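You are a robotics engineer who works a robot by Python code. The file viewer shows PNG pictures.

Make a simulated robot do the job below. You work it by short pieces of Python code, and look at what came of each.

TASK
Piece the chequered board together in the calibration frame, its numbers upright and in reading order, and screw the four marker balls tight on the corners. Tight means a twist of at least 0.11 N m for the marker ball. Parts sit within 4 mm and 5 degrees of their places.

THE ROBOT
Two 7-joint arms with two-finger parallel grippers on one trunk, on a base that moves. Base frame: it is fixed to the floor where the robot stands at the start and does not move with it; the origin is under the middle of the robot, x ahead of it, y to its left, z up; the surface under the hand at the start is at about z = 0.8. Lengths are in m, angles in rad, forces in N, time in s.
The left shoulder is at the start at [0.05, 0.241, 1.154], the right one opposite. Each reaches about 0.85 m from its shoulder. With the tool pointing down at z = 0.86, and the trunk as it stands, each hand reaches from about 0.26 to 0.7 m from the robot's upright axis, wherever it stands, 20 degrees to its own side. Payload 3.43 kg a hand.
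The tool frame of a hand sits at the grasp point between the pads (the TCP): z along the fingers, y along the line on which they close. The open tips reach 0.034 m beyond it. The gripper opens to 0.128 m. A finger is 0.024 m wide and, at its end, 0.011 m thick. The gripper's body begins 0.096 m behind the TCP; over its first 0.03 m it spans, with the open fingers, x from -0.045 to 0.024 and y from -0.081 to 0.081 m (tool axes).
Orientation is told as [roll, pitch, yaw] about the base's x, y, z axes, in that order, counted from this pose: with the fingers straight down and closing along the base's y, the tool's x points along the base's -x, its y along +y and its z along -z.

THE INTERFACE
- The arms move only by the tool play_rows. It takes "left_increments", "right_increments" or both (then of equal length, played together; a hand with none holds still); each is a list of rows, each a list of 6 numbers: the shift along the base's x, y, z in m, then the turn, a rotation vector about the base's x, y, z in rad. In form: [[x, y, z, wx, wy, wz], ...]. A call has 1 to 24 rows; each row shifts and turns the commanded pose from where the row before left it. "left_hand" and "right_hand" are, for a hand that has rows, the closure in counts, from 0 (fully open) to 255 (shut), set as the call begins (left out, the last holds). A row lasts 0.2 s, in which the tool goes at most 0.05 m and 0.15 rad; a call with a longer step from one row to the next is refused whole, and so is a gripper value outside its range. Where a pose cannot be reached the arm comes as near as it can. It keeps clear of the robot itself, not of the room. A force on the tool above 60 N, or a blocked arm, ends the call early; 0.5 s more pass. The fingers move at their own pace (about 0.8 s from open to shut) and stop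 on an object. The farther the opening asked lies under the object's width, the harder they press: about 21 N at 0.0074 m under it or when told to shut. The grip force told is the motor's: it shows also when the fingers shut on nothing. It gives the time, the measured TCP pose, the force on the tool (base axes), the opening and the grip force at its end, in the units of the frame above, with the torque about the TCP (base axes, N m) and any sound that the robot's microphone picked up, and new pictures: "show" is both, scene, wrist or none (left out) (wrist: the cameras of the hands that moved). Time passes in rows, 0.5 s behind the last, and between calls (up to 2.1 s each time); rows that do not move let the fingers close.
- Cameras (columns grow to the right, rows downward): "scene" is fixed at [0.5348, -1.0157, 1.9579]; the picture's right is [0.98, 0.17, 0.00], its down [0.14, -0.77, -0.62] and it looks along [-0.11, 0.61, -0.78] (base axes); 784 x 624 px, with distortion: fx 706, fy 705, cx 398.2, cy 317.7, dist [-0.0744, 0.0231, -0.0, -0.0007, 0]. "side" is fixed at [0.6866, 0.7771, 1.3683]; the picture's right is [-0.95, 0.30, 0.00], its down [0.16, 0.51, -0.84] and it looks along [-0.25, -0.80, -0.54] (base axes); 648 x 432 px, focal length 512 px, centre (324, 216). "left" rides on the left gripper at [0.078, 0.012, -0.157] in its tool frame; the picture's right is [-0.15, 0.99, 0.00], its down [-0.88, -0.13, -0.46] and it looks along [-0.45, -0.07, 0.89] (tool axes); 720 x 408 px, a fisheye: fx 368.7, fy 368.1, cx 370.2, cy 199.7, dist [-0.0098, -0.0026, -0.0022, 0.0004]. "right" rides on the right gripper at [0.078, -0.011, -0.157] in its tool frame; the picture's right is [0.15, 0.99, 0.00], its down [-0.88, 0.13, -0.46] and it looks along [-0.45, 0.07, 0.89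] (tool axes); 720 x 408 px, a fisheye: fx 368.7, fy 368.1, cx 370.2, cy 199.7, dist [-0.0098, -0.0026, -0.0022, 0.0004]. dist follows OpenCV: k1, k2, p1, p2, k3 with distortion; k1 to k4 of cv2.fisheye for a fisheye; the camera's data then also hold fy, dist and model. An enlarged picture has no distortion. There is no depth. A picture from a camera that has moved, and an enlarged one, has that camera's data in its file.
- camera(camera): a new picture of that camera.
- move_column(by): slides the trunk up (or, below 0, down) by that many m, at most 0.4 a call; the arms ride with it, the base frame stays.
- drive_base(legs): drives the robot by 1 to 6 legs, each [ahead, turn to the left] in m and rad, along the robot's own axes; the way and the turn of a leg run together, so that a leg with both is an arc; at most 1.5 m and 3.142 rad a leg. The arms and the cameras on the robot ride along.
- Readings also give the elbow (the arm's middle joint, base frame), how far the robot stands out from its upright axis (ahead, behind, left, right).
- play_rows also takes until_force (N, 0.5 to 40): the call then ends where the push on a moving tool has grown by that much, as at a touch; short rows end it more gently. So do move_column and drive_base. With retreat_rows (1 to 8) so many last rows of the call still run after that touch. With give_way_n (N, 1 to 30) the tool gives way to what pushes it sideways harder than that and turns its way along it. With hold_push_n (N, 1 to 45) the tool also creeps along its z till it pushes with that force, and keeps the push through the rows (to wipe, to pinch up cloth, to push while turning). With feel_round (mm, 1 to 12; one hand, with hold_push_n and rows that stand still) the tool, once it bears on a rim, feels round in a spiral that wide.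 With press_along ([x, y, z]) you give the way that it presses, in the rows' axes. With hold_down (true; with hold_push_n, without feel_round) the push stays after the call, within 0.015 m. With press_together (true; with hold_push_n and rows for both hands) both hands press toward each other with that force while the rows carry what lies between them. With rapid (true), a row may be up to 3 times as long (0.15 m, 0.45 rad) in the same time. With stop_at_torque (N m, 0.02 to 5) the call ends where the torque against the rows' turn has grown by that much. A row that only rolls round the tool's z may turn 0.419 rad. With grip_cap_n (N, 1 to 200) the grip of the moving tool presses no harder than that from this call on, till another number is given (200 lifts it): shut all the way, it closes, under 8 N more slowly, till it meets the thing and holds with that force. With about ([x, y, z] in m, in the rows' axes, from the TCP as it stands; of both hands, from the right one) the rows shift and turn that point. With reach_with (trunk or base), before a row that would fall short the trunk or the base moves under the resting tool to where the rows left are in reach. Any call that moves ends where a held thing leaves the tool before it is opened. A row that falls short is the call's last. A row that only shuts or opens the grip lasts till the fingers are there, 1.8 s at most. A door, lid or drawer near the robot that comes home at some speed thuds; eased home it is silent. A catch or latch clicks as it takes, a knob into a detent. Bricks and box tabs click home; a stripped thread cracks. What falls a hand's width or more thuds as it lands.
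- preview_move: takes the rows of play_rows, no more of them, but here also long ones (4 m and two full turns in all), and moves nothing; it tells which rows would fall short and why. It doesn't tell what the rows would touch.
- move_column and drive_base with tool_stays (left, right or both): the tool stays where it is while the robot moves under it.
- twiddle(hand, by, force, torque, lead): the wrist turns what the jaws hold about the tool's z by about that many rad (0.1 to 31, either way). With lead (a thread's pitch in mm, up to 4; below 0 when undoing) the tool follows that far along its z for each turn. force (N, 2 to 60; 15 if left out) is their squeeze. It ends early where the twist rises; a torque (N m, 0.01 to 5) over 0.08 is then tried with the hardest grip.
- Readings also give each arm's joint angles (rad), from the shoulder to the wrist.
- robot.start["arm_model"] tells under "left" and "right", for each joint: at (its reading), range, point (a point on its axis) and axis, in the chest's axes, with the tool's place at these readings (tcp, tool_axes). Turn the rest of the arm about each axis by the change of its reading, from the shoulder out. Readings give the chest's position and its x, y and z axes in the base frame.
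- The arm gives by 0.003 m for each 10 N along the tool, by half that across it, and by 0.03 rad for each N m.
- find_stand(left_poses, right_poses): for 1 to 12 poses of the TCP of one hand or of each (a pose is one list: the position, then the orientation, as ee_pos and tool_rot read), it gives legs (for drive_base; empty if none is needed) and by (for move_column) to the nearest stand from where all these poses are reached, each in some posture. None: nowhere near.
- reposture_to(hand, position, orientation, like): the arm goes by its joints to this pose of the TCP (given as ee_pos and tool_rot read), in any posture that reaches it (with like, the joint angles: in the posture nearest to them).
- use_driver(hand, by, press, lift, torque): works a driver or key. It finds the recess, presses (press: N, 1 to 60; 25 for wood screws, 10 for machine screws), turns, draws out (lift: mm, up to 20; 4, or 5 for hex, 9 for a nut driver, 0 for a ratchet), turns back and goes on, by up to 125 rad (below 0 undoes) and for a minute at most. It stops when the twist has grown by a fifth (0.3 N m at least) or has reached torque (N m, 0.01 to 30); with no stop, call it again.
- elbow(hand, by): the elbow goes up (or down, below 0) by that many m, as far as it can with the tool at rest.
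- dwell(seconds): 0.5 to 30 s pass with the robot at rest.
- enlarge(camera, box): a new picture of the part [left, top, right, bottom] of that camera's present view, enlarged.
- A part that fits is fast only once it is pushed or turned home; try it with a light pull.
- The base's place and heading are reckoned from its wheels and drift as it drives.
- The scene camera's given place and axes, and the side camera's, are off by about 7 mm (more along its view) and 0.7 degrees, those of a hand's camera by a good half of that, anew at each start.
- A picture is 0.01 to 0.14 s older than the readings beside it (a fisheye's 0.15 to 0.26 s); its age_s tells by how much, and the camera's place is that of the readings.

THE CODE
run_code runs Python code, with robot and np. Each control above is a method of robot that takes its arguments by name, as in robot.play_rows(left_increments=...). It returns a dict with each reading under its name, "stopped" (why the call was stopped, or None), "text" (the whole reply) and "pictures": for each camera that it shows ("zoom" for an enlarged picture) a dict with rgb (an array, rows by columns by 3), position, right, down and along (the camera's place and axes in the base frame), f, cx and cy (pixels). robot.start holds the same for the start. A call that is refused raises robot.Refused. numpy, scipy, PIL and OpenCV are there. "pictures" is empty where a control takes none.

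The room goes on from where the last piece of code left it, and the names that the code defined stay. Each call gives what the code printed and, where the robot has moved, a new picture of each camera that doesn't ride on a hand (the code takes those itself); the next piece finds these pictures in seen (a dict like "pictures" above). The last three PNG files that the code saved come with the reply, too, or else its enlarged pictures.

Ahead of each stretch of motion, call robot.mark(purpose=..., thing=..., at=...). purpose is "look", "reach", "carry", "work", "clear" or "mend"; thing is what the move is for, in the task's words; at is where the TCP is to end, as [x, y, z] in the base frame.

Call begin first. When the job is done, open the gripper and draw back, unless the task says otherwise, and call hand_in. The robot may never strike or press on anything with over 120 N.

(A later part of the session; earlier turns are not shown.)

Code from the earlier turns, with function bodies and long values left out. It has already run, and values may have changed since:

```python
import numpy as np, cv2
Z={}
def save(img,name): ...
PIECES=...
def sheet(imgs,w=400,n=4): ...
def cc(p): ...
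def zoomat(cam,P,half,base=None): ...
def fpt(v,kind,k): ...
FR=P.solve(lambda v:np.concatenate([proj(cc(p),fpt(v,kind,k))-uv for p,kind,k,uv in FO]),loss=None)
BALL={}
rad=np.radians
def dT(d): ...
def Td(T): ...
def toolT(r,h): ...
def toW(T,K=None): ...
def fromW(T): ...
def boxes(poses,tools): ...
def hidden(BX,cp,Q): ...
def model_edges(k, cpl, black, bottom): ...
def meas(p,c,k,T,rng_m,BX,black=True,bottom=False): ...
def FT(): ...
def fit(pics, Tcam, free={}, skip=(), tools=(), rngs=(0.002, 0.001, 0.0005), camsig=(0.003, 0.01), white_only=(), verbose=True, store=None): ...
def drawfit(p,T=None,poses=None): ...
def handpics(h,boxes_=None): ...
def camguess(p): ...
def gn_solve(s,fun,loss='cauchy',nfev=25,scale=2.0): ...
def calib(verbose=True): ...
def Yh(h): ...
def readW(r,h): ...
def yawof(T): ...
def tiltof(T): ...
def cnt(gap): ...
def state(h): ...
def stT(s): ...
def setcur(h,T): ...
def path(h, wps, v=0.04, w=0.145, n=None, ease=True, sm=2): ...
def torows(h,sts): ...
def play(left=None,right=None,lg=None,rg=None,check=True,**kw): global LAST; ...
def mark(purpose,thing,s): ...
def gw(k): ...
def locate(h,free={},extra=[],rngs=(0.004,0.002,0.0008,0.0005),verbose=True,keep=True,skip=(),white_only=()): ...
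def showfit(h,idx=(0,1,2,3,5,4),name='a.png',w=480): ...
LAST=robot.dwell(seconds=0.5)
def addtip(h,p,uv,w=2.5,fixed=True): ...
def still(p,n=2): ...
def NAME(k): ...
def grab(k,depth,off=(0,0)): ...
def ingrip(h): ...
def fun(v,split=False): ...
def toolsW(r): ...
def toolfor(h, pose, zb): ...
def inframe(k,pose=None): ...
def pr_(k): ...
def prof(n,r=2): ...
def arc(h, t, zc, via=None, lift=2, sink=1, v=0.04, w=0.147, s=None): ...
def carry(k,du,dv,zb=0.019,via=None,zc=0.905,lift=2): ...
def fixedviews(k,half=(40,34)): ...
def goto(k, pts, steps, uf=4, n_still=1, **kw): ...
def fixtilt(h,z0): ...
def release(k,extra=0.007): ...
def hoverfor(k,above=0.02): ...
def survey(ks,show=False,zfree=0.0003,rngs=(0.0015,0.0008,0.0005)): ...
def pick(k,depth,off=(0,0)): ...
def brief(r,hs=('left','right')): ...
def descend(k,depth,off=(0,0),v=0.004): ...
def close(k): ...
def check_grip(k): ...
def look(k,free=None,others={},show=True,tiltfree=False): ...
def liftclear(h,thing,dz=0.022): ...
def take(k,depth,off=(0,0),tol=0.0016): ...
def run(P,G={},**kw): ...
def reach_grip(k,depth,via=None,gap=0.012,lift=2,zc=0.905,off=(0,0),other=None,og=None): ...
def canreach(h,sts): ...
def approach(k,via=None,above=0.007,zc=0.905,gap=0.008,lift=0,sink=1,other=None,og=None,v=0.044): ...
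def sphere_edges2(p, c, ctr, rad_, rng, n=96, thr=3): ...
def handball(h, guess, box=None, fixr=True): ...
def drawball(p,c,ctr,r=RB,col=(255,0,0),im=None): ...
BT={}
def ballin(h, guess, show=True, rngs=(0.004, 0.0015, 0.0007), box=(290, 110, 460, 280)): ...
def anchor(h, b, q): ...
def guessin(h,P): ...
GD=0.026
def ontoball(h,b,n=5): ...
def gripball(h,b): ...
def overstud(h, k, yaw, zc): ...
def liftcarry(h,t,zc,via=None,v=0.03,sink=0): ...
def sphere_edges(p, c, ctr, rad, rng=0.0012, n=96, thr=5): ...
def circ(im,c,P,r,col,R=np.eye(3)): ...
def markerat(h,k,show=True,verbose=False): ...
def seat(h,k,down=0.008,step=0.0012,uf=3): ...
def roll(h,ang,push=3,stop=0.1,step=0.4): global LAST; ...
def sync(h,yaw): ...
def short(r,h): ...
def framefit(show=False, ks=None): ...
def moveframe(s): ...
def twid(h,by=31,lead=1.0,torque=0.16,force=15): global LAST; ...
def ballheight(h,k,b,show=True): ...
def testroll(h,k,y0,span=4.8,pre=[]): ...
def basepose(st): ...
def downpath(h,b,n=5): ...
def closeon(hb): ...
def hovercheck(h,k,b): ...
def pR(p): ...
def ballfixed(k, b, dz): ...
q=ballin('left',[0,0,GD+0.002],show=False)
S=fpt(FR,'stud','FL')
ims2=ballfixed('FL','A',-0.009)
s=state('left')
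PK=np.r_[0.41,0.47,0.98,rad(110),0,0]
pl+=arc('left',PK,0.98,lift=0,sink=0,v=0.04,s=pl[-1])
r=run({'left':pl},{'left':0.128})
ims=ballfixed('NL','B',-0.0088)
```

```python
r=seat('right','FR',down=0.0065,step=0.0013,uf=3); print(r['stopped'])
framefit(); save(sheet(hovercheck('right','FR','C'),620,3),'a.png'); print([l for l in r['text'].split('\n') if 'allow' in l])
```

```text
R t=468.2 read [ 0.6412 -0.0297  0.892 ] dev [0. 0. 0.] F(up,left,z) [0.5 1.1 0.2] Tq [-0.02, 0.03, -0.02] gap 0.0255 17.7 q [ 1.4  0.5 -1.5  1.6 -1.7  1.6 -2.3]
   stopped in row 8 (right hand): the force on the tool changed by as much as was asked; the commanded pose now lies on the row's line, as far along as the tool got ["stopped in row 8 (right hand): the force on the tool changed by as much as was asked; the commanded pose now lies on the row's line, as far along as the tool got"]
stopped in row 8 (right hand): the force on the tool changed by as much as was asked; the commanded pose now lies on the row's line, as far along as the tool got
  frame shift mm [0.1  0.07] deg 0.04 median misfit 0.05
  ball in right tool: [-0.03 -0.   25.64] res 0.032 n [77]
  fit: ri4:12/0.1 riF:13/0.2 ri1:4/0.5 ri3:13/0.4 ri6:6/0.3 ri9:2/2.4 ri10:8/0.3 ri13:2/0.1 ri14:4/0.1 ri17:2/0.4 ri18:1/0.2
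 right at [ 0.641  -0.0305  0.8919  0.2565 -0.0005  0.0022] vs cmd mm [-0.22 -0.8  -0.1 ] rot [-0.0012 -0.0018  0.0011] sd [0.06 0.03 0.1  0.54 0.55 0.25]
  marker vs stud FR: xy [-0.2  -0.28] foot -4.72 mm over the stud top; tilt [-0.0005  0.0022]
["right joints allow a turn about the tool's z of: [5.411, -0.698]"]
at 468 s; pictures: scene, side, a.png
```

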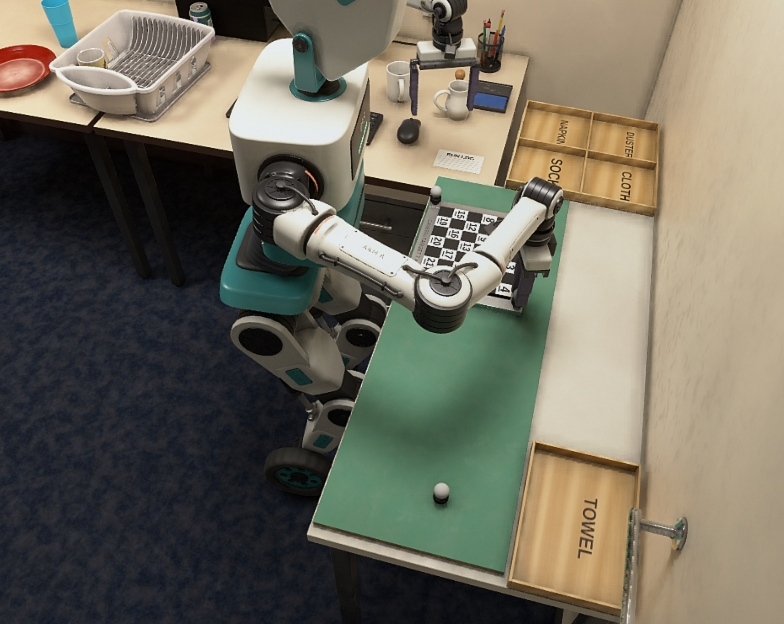

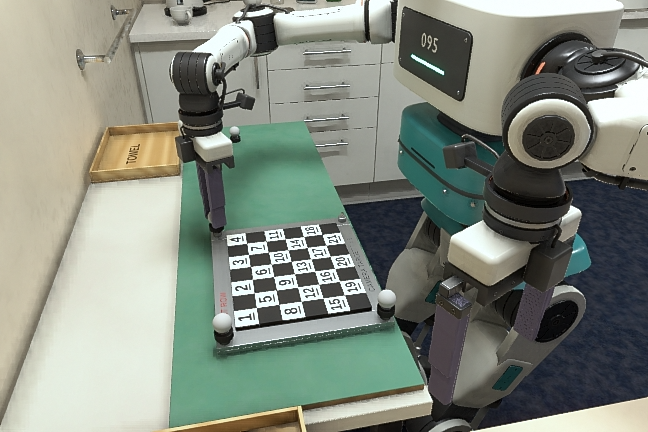

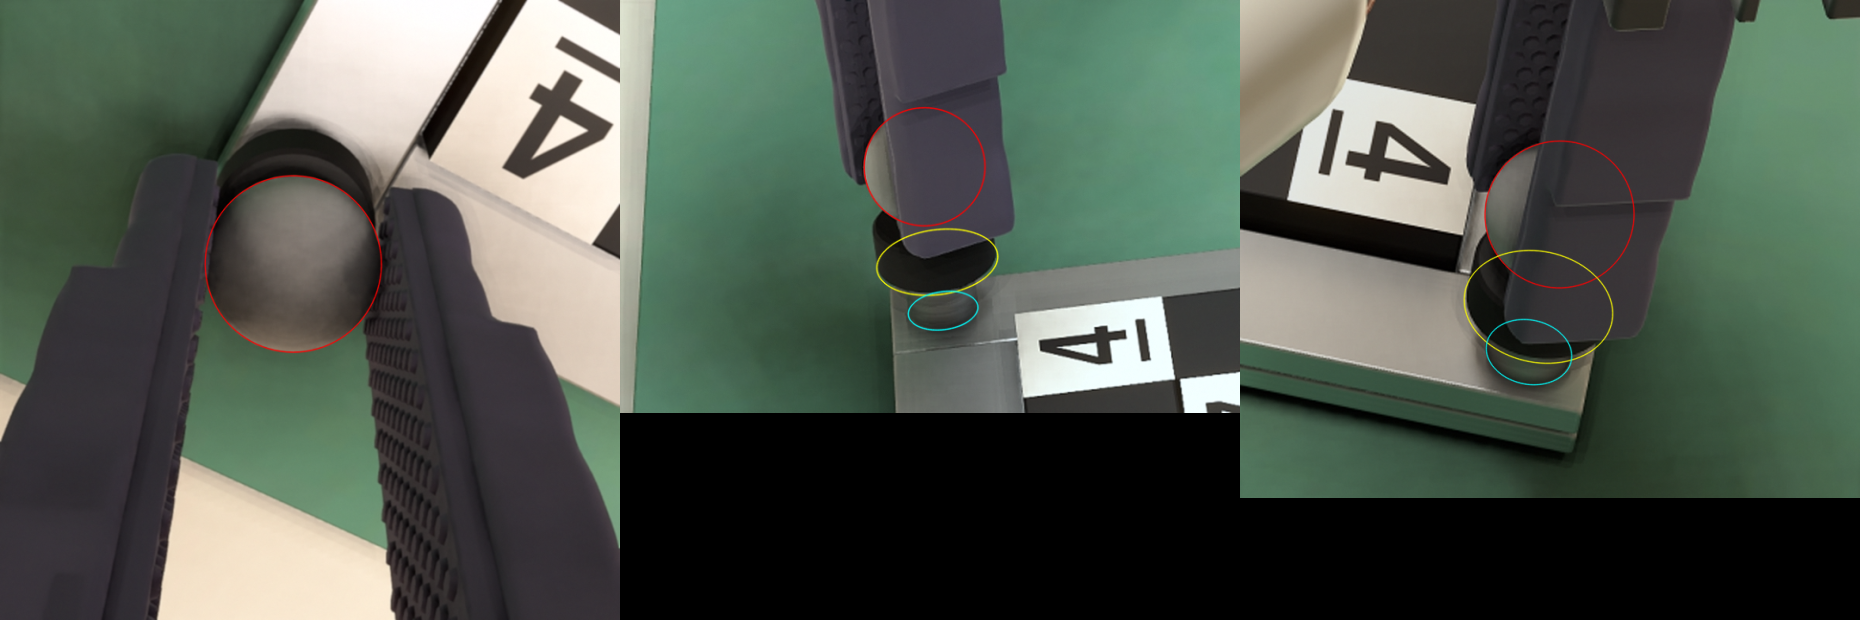

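```python
r=roll('right',4.9); print(r['stopped'] if r else None)
framefit(); ims=ballfixed('FR','C',-0.0055); q=ballin('right',BT['right'],show=False); anchor('right','C',q); save(sheet([Z['ballpic']]+ims,620,3),'a.png'); print(LAST['right_elbow'],state('right'))
```

```text
time_s: 471.6
right_ee_pos: [0.6385, -0.0314, 0.8904]
right_tool_rot: [0.001, 0.002, 1.637]
right_ft_force: [0.7, -0.8, 2.5]
right_wrist_torque: [0.0, 0.05, 0.04]
right_finger_gap: 0.0255
right_finger_force: 18.4
right_joint angles: [1.271, 0.456, -1.25, 1.592, -1.841, 1.756, 2.616]
right joints allow a turn about the tool's z of: [0.524, -5.585]
None
  frame shift mm [0. 0.] deg 0.005 median misfit 0.030000000000000002
  FR: foot vs stud top [-0.19 -0.12 -5.5 ] 0.065 [82, 68]
  ball in right tool: [-0.02 -0.   25.68] res 0.029 n [92]
  anchor shift [ 0.24 -1.22  0.36]
[0.4883, -0.2879, 1.0757] [ 0.64105062 -0.03032227  0.8913422  -4.64674832 -0.00253241  0.00146281]
at 472 s; pictures: scene, side, a.png
```

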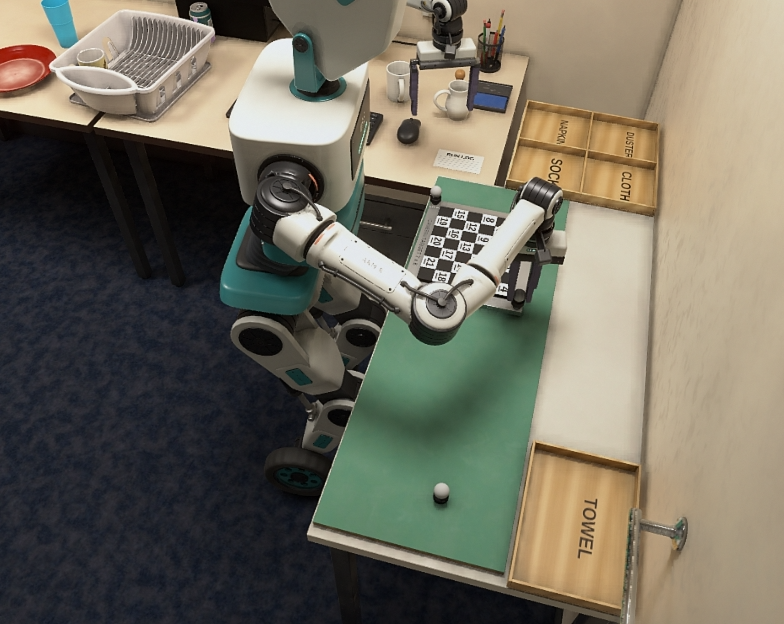

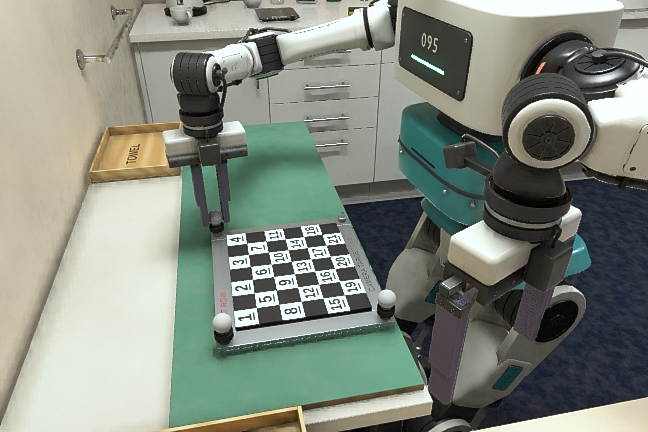

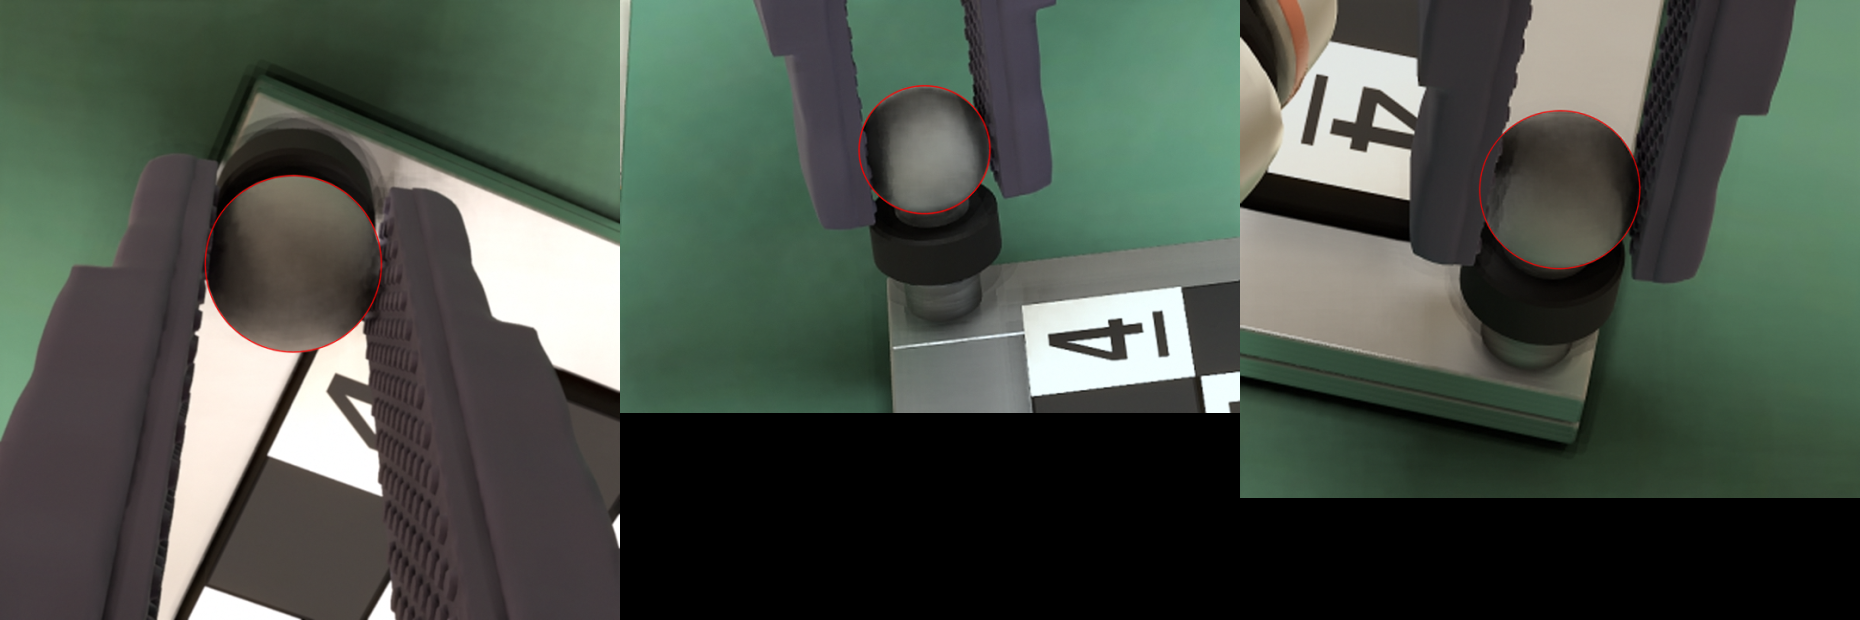

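```python
r=twid('right',torque=0.165); print(r['stopped'])
framefit(); ims=ballfixed('FR','C',-0.0085); q=ballin('right',BT['right'],show=False); anchor('right','C',q); save(sheet([Z['ballpic']]+ims,620,3),'a.png'); print(LAST['right_elbow'],state('right'))
```

```text
time_s: 537.9
right_ee_pos: [0.6399, -0.0317, 0.8869]
right_tool_rot: [0.005, -0.011, 1.456]
right_ft_force: [0.1, 0.0, 0.7]
right_mean force: [-0.05, 0.14, 0.13]
right_wrist_torque: [-0.01, 0.03, 0.02]
right_finger_gap: 0.0397
right_finger_force: 0.1
right_joint angles: [1.239, 0.454, -1.216, 1.59, -1.861, 1.765, 2.782]
fingers rolled: 19.024
strokes: 7
None
  frame shift mm [ 0.01 -0.01] deg -0.001 median misfit 0.04
  FR: foot vs stud top [-0.17 -0.18 -8.47] 0.05 [89, 92]
  ball in right tool: [ 0.57 -0.04 25.61] res 0.026 n [91]
  anchor shift [-1.04 -0.76  0.84]
[0.4895, -0.2866, 1.0688] [ 0.64118346 -0.03015802  0.88830231 -4.82769358  0.01103094  0.00429679]
at 538 s; pictures: scene, side, a.png
```

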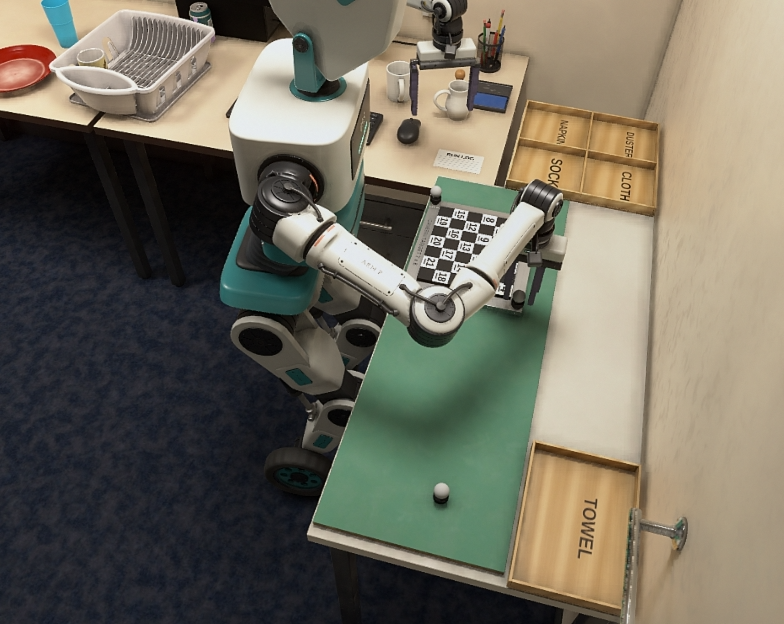

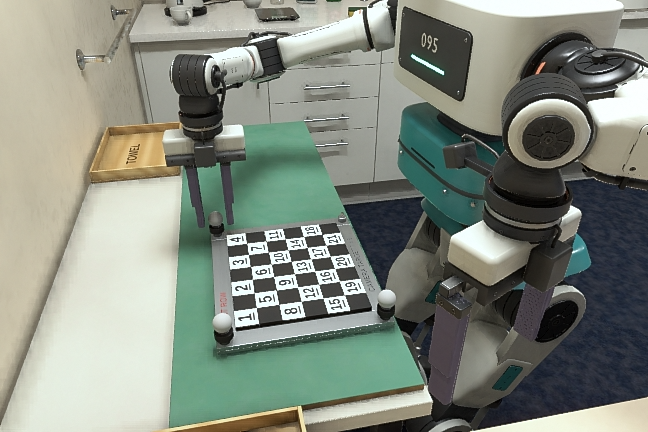

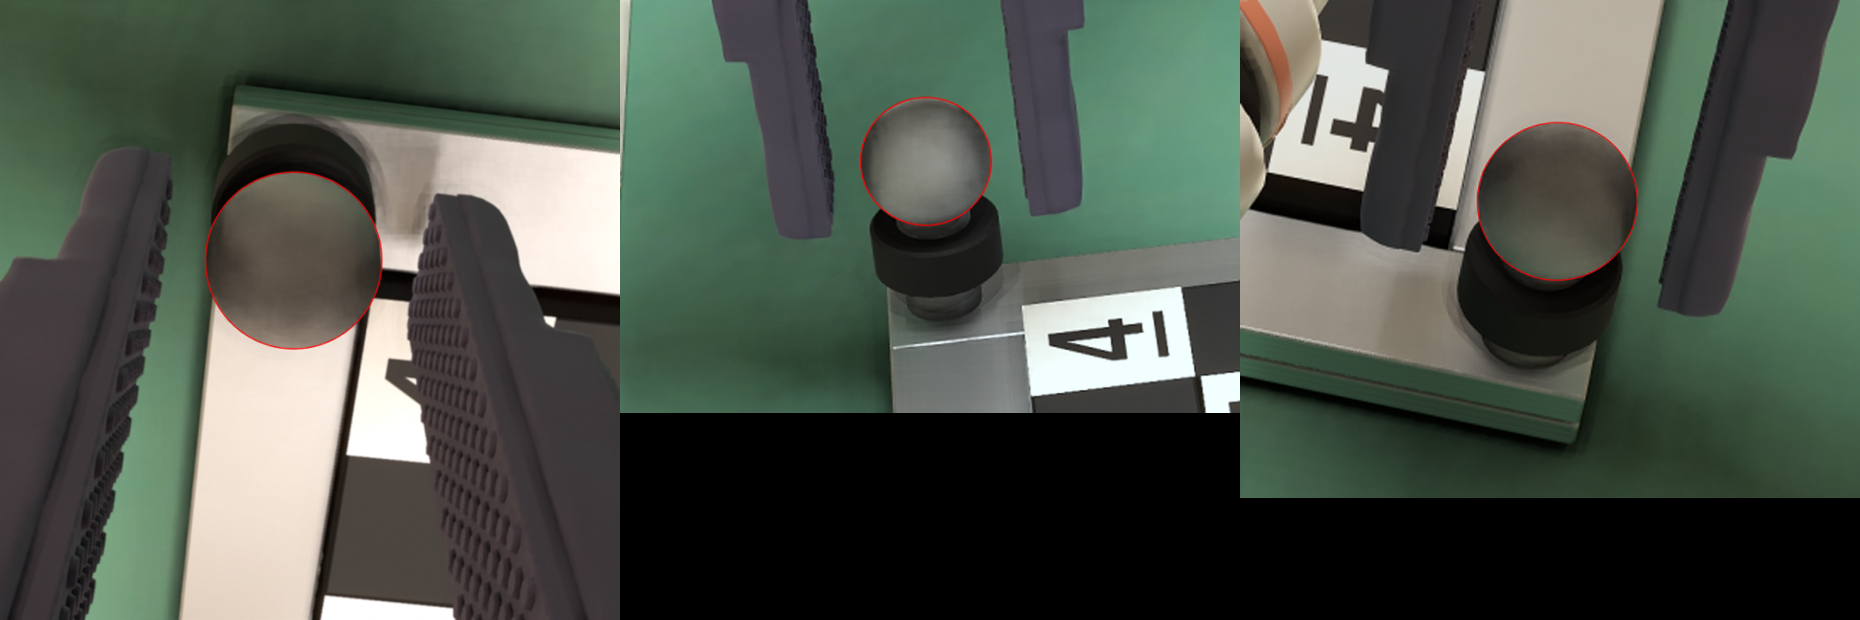

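```python
r=twid('right',by=15,torque=0.165); print(r['stopped'])
framefit(); ims=ballfixed('FR','C',-0.0087); q=ballin('right',BT['right'],show=False); anchor('right','C',q); save(sheet([Z['ballpic']]+ims,620,3),'a.png'); print(LAST['right_elbow'],state('right'))
```

```text
time_s: 559.8
right_ee_pos: [0.6398, -0.0321, 0.8865]
right_tool_rot: [-0.001, 0.006, -1.718]
right_ft_force: [-0.2, 0.7, 0.2]
right_mean force: [0.0, -0.14, -0.09]
right_wrist_torque: [0.02, 0.0, -0.03]
right_finger_gap: 0.0404
right_finger_force: 0.0
right_joint angles: [1.375, 0.485, -1.407, 1.592, -1.738, 1.642, -0.297]
fingers rolled: 0.733
strokes: 2
stopped: the twist at the wrist rose to the torque asked for
the twist at the wrist rose to the torque asked for
  frame shift mm [-0. -0.] deg -0.002 median misfit 0.04
  FR: foot vs stud top [-0.16 -0.16 -8.67] 0.047 [92, 90]
  ball in right tool: [-0.17  0.01 25.42] res 0.024 n [60]
  anchor shift [-1.04 -0.6   0.85]
[0.4912, -0.2973, 1.1023] [ 0.64108261 -0.0303985   0.88790507 -1.71855514  0.00561069  0.00070189]
at 560 s; pictures: scene, side, a.png
```

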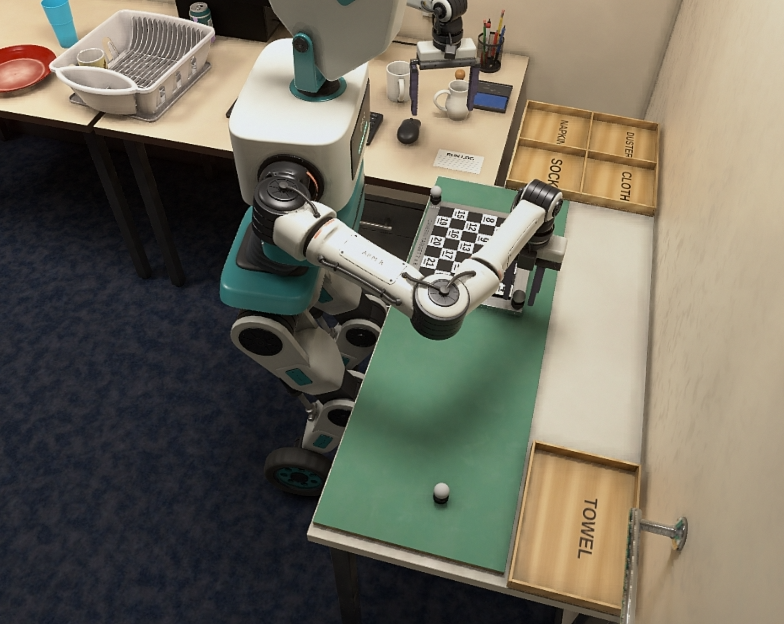

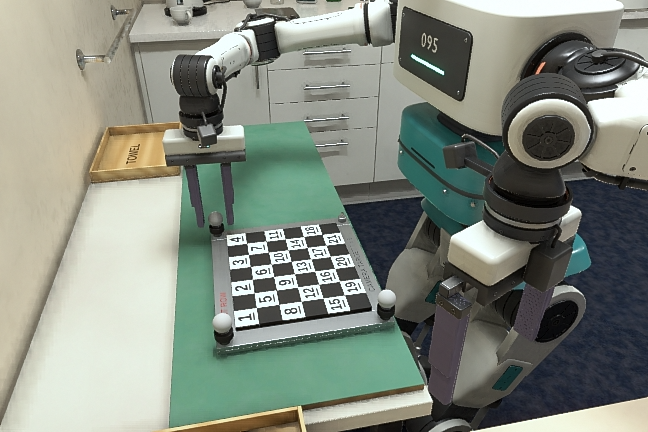

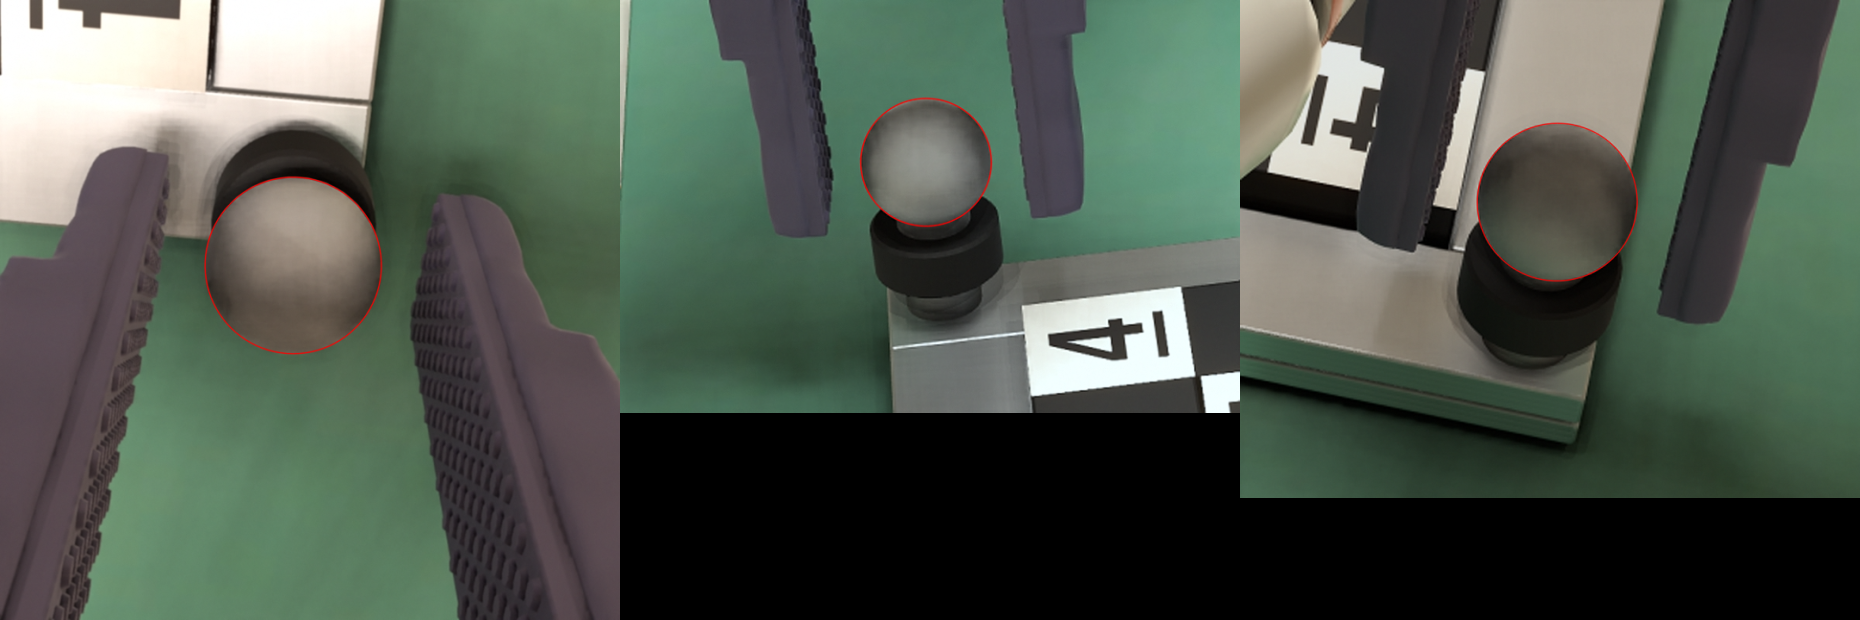

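```python
h='right'; s=state(h); mark('work','marker ball',s); q0=LAST['right_joint angles'][6]; y0=LAST['right_tool_rot'][2]
rows=[[0]*6]*4+[[0,0,0,0,0,-0.01]]*20
r=robot.play_rows(right_increments=rows,right_hand=cnt(0.015),stop_at_torque=0.14); LAST=r
print(short(r,h)); print('turned',r['right_joint angles'][6]-q0,y0-r['right_tool_rot'][2])
sync(h,s[3]-(r['right_joint angles'][6]-q0))
ims=ballfixed('FR','C',-0.0087); q=ballin('right',BT['right'],show=False); anchor('right','C',q); save(sheet([Z['ballpic']]+ims,620,3),'a.png')
```

```text
time_s: 561.9
right_ee_pos: [0.6398, -0.0321, 0.8864]
right_tool_rot: [-0.003, 0.005, -1.721]
right_ft_force: [-0.5, -0.1, -0.7]
right_wrist_torque: [-0.04, -0.01, -0.11]
right_finger_gap: 0.0253
right_finger_force: 19.8
right_joint angles: [1.375, 0.485, -1.407, 1.592, -1.738, 1.642, -0.29]
right joints allow a turn about the tool's z of: [3.316, -2.618]
stopped in row 6 (right hand): the torque grew by the amount asked; the commanded pose is now the measured one
turned 0.007000000000000006 0.0030000000000001137
  FR: foot vs stud top [-0.16 -0.12 -8.73] 0.056 [83, 86]
  ball in right tool: [-0.1  -0.01 25.27] res 0.033 n [66]
  anchor shift [-0.98 -0.61  0.74]
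at 562 s; pictures: scene, side, a.png
```

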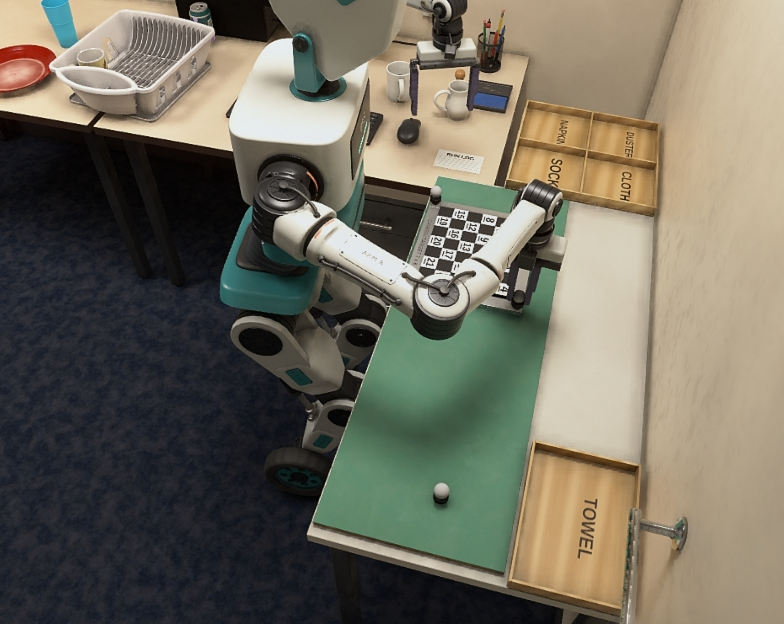

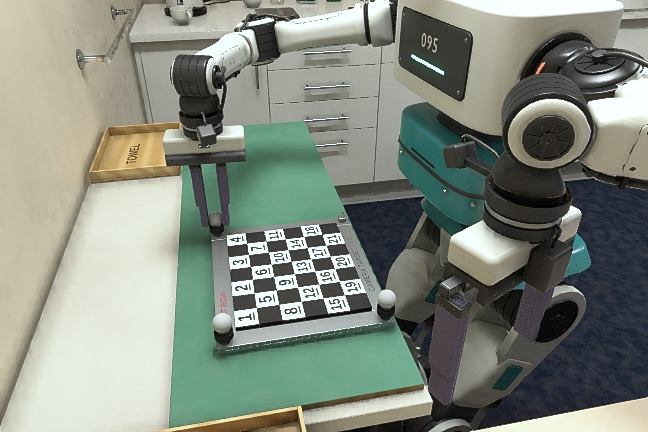

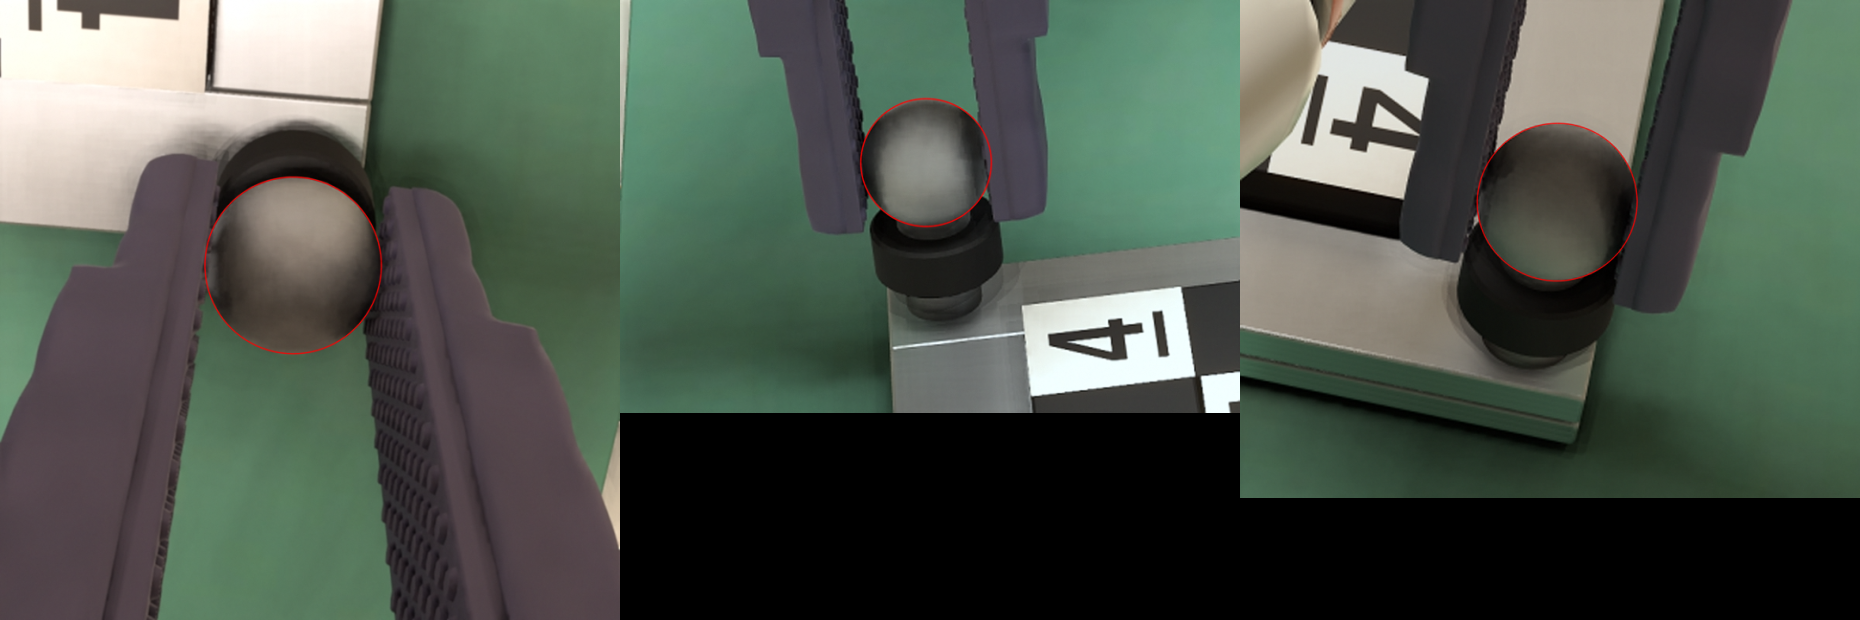

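```python
q0=LAST['right_joint angles'][6]
r=robot.play_rows(right_increments=[[0,0,0,0,0,-0.0045]]*2+[[0]*6]*2); LAST=r; print(short(r,'right'))
```

```text
time_s: 562.7
right_ee_pos: [0.6398, -0.0321, 0.8864]
right_tool_rot: [-0.003, 0.005, -1.723]
right_ft_force: [0.7, 0.0, 0.9]
right_mean force: [-0.12, -0.15, 0.01]
right_wrist_torque: [0.02, -0.03, 0.0]
right_finger_gap: 0.0253
right_finger_force: 20.6
right_joint angles: [1.375, 0.483, -1.407, 1.592, -1.738, 1.642, -0.29]
right joints allow a turn about the tool's z of: [3.316, -2.618]
at 563 s; pictures: scene, side
```

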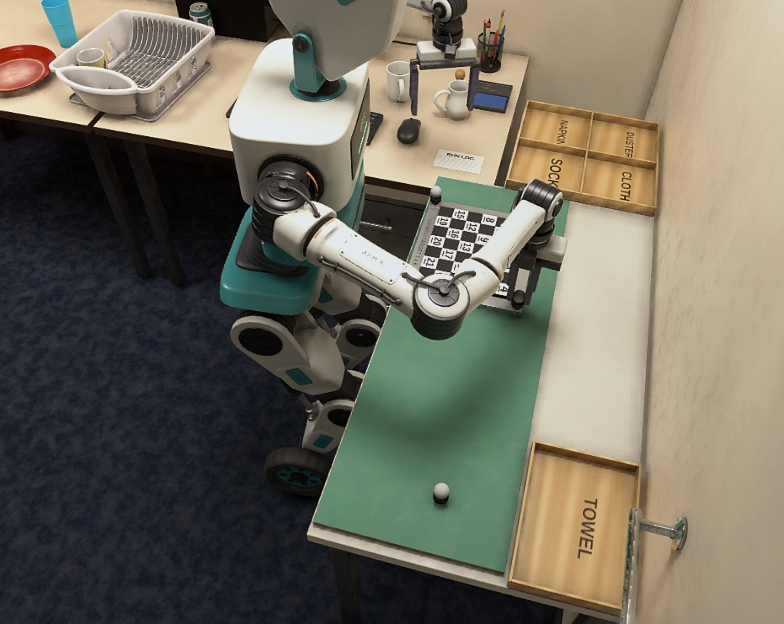

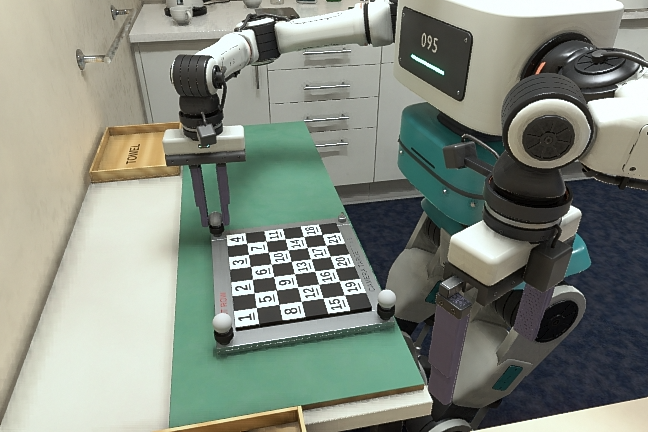

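```python
r=robot.play_rows(right_increments=[[0,0,0,0,0,-0.0035]]*2+[[0]*6]*2); LAST=r; print(short(r,'right'))
print([robot.camera(camera='right').get('right_wrist_torque') for i in range(4)])
```

```text
time_s: 563.6
right_ee_pos: [0.6398, -0.0321, 0.8864]
right_tool_rot: [-0.003, 0.005, -1.729]
right_ft_force: [-0.3, 0.0, 0.5]
right_mean force: [0.3, -0.04, 0.09]
right_wrist_torque: [0.02, -0.01, 0.16]
right_finger_gap: 0.0253
right_finger_force: 20.0
right_joint angles: [1.375, 0.483, -1.407, 1.592, -1.738, 1.642, -0.286]
right joints allow a turn about the tool's z of: [3.316, -2.618]
[None, None, None, None]
at 564 s; pictures: scene, side
```

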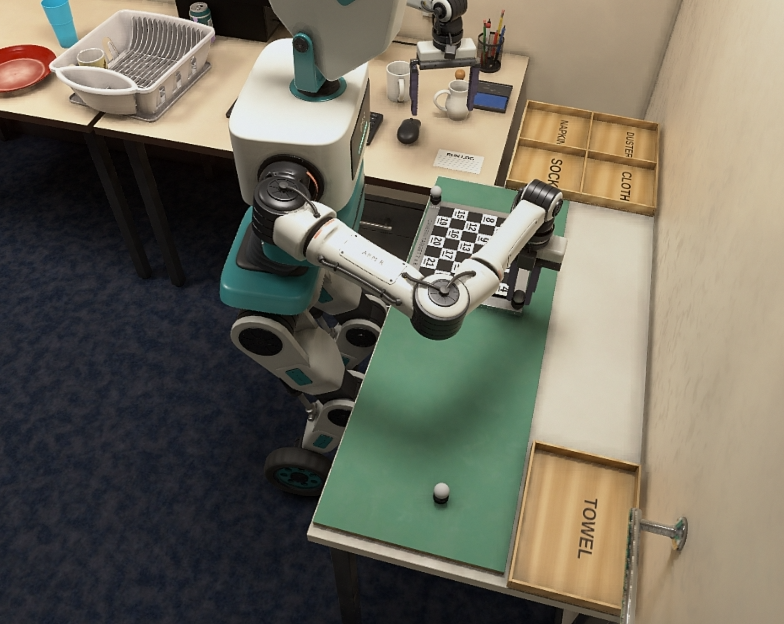

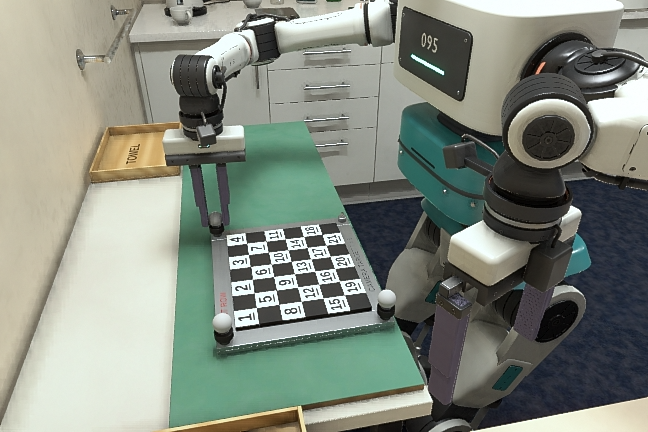

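```python
sync('right',state('right')[3]); anchor('right','C',np.array([-0.0001,0,0.0253]))
s=state('right'); mark('clear','marker ball',s); play(right=[s],rg=0.040,check=False); print(LAST['right_finger_gap'])
if LAST['right_finger_gap']>0.036:
    tD=np.r_[BALL['D'][:2],BALL['D'][2]+0.034+0.017,rad(-65),0,0]
    pth=[s+[0,0,dz,0,0,0] for dz in(0.005,0.016,0.030)]; pth+=arc('right',tD,0.925,lift=0,sink=1,v=0.044,s=pth[-1])
    mark('reach','marker ball',tD); r=run({'right':still(pth,3)}); print(r['stopped'])
    qR=ballin('right',guessin('right',BALL['D']),show=False); anchor('right','D',qR); a=Z['ballpic']
    save(sheet([a]+ballfixed('FR','C',-0.0087),620,3),'a.png')
```

```text
anchor shift [-0.99 -0.61  0.77]
 R t=564.4 read [ 0.6414 -0.0302  0.8888] dev [0.3 0.2 1. ] F(up,left,z) [ 0.9 -0.  -0.1] Tq [0.03, -0.06, 0.0] gap 0.0403 0.2 q [ 1.4  0.5 -1.4  1.6 -1.7  1.6 -0.3]
0.0403
 R t=568.5 read [ 0.5402 -0.4772  0.89  ] dev [ 0.4 -0.2  0.7] F(up,left,z) [-0.4 -0.1 -0.1] Tq [0.0, -0.02, -0.01] gap 0.0403 0.2 q [ 1.2  1.6 -1.3  1.6 -1.6  1.5 -1.9]
None
  ball in right tool: [-0.31  0.53 52.31] res 0.023 n [96]
  anchor shift [-0.61  0.06  1.31]
  FR: foot vs stud top [-0.17 -0.16 -8.68] 0.047 [95, 78]
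at 569 s; pictures: scene, side, a.png
```

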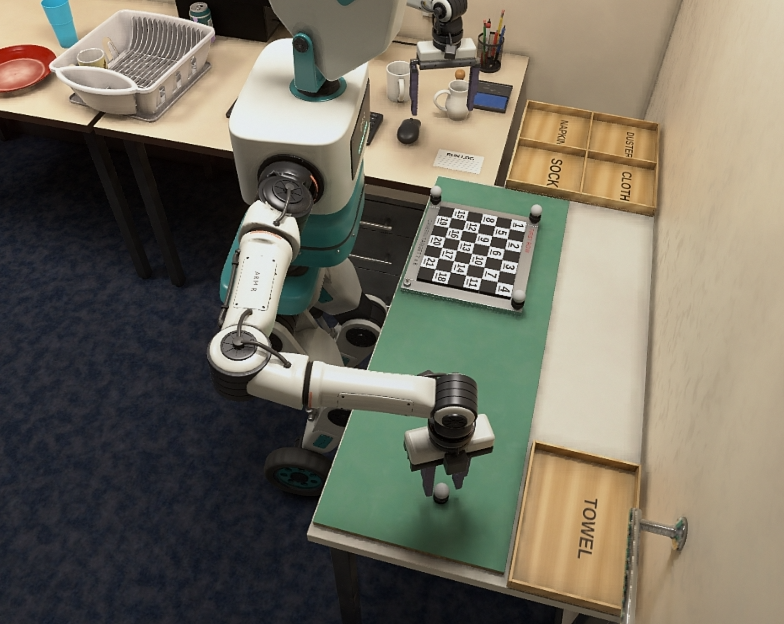

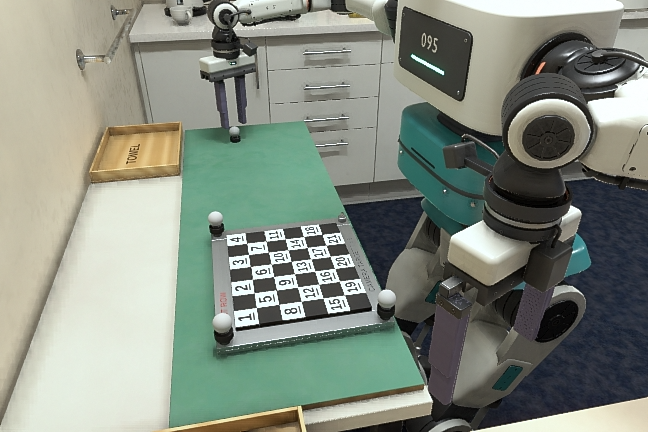

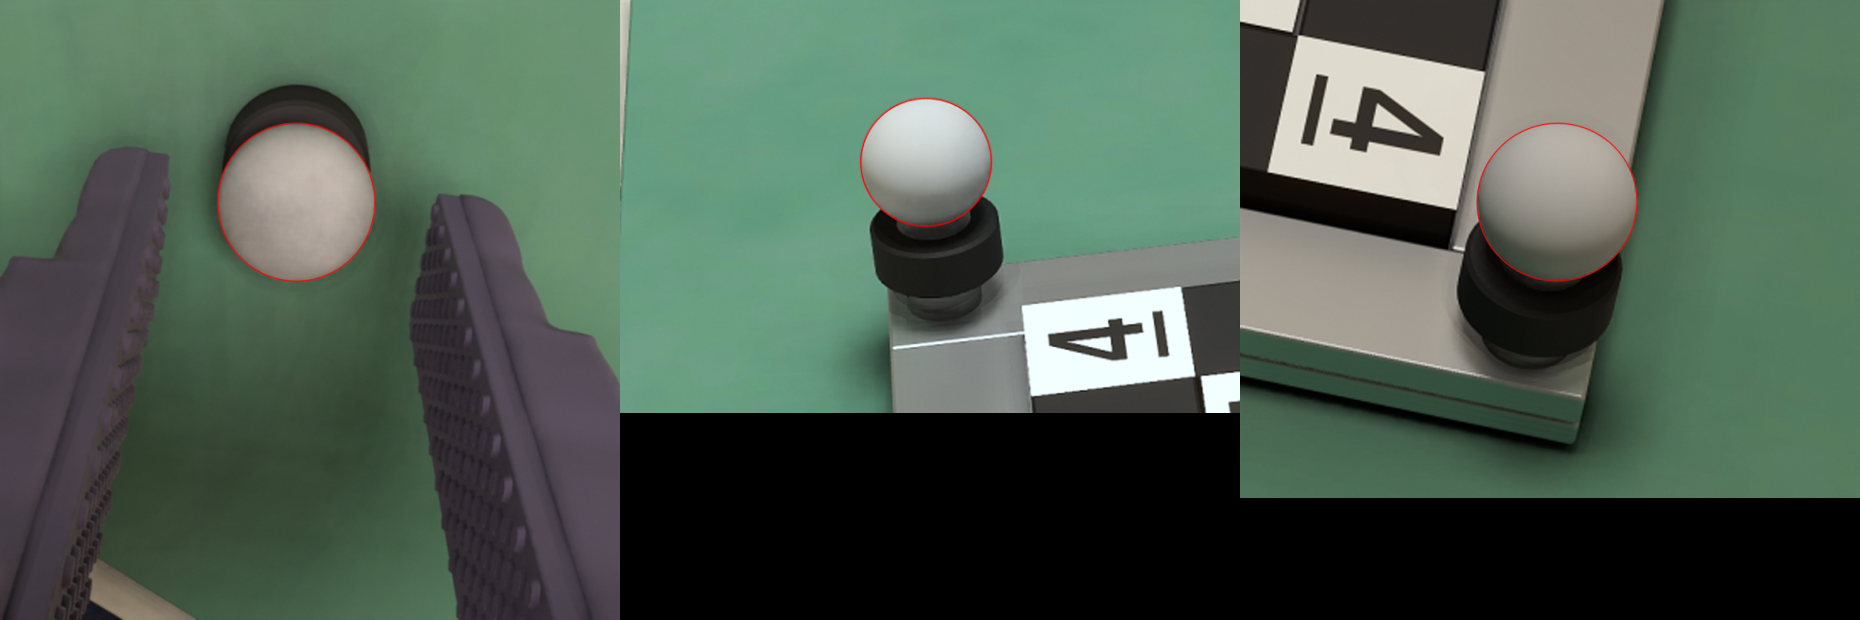

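```python
framefit(); ballfixed('FL','A',-0.0087); ballfixed('NL','B',-0.0087); survey(list(PIECES),True)
pth=downpath('right','D'); mark('reach','marker ball',pth[-1]); r=run({'right':pth}); print(r['stopped'])
qR=ballin('right',[0,0,GD],show=False); anchor('right','D',qR)
if np.abs(qR[:2]).max()<0.0018 and abs(qR[2]-GD)<0.002: r=closeon({'right':'D'})
for y0 in(50,35,20):
    tR=overstud('right','NR',rad(y0),0.8745); pth=liftcarry('right',tR,0.910,via=(0.49,-0.24),v=0.04,sink=1)
    e=tR-[0,0,0.008,0,0,0]; print(y0,len(pth),canreach('right',pth[2::2]+[e]+[e-[0,0,0,a,0,0] for a in np.arange(0.4,4.81,0.4)])[:400])
```

```text
frame shift mm [ 0. -0.] deg 0.001 median misfit 0.02
  FL: foot vs stud top [-0.05 -0.04 -8.68] 0.029 [85, 89]
  NL: foot vs stud top [-0.06 -0.06 -8.75] 0.025 [82, 76]
  fit: si1:20/0.2 si3:19/0.1 si6:15/0.1 si9:15/0.1 si8:8/0.2 si10:24/0.2 si12:18/0.1 si13:16/0.1 si14:11/0.1 si16:13/0.1 si17:20/0.1 si19:7/0.1 si20:9/0.1 si18:8/0.1 si4:4/0.1 sc1:30/0.3 sc3:23/0.4 sc6:16/0.4 sc9:16/0.3 sc8:10/0.2 sc10:25/0.4 sc12:22/0.2 sc13:16/0.4 sc14:15/0.3 sc16:16/0.3 sc17:24/0.4 sc19:8/0.2 sc20:12/0.2 sc4:6/0.3 sc18:9/0.3
  P1: up -0.24 left 0.46 mm, turn -0.02 deg, high -0.03 mm, tilt -0.0000 0.0001
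  P3: up -0.34 left 0.62 mm, turn -0.26 deg, high -0.05 mm, tilt -0.0002 -0.0001
  P4: up 0.05 left 0.85 mm, turn 0.32 deg, high -0.03 mm, tilt 0.0012 -0.0004
  P6: up -1.34 left 1.02 mm, turn -0.34 deg, high -0.04 mm, tilt 0.0007 -0.0004
  P9: up -1.20 left 1.04 mm, turn 0.01 deg, high -0.02 mm, tilt 0.0007 -0.0000
  P8: up -0.55 left 0.48 mm, turn -0.02 deg, high -0.04 mm, tilt -0.0008 -0.0001
  P10: up -1.13 left 1.43 mm, turn 0.25 deg, high -0.07 mm, tilt 0.0003 -0.0003
  P12: up -0.65 left 0.47 mm, turn -0.01 deg, high -0.05 mm, tilt -0.0002 -0.0005
  P13: up -1.29 left 1.27 mm, turn 0.08 deg, high -0.05 mm, tilt -0.0000 0.0001
  P14: up -1.08 left 1.77 mm, turn 0.07 deg, high -0.06 mm, tilt -0.0000 -0.0000
  P16: up -0.91 left 1.01 mm, turn -0.00 deg, high -0.05 mm, tilt 0.0001 -0.0001
  P17: up -0.70 left 1.50 mm, turn 0.00 deg, high -0.07 mm, tilt 0.0004 -0.0000
  P18: up -0.73 left 0.43 mm, turn -0.07 deg, high -0.09 mm, tilt 0.0006 0.0009
  P19: up -0.47 left 0.45 mm, turn 0.02 deg, high -0.05 mm, tilt -0.0009 -0.0009
  P20: up -0.45 left 1.00 mm, turn -0.01 deg, high -0.05 mm, tilt 0.0003 -0.0012
 R t=570.0 read [ 0.5391 -0.4766  0.8631] dev [-0.7  0.4 -1.1] F(up,left,z) [-0.7  0.3  0.1] Tq [0.01, -0.01, 0.0] gap 0.0403 0.0 q [ 1.2  1.6 -1.3  1.6 -1.6  1.4 -1.9]
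None
  ball in right tool: [-0.8   0.86 25.17] res 0.026 n [77]
  anchor shift [-1.11  0.36 -0.83]
 R t=571.0 read [ 0.5409 -0.4771  0.8626] dev [ 1.1 -0.1 -0.8] F(up,left,z) [ 0.1  0.1 -0.2] Tq [0.04, 0.06, -0.01] gap 0.0249 20.4 q [ 1.2  1.6 -1.3  1.6 -1.6  1.4 -1.9]
  ball in right tool: [ 0.48  0.08 24.93] res 0.023 n [78]
  anchor shift [ 0.12 -0.47 -0.24]
50 20 every row is in reach
35 19 every row is in reach
20 19 every row is in reach
at 571 s; pictures: scene, side, b.png, a.png
```

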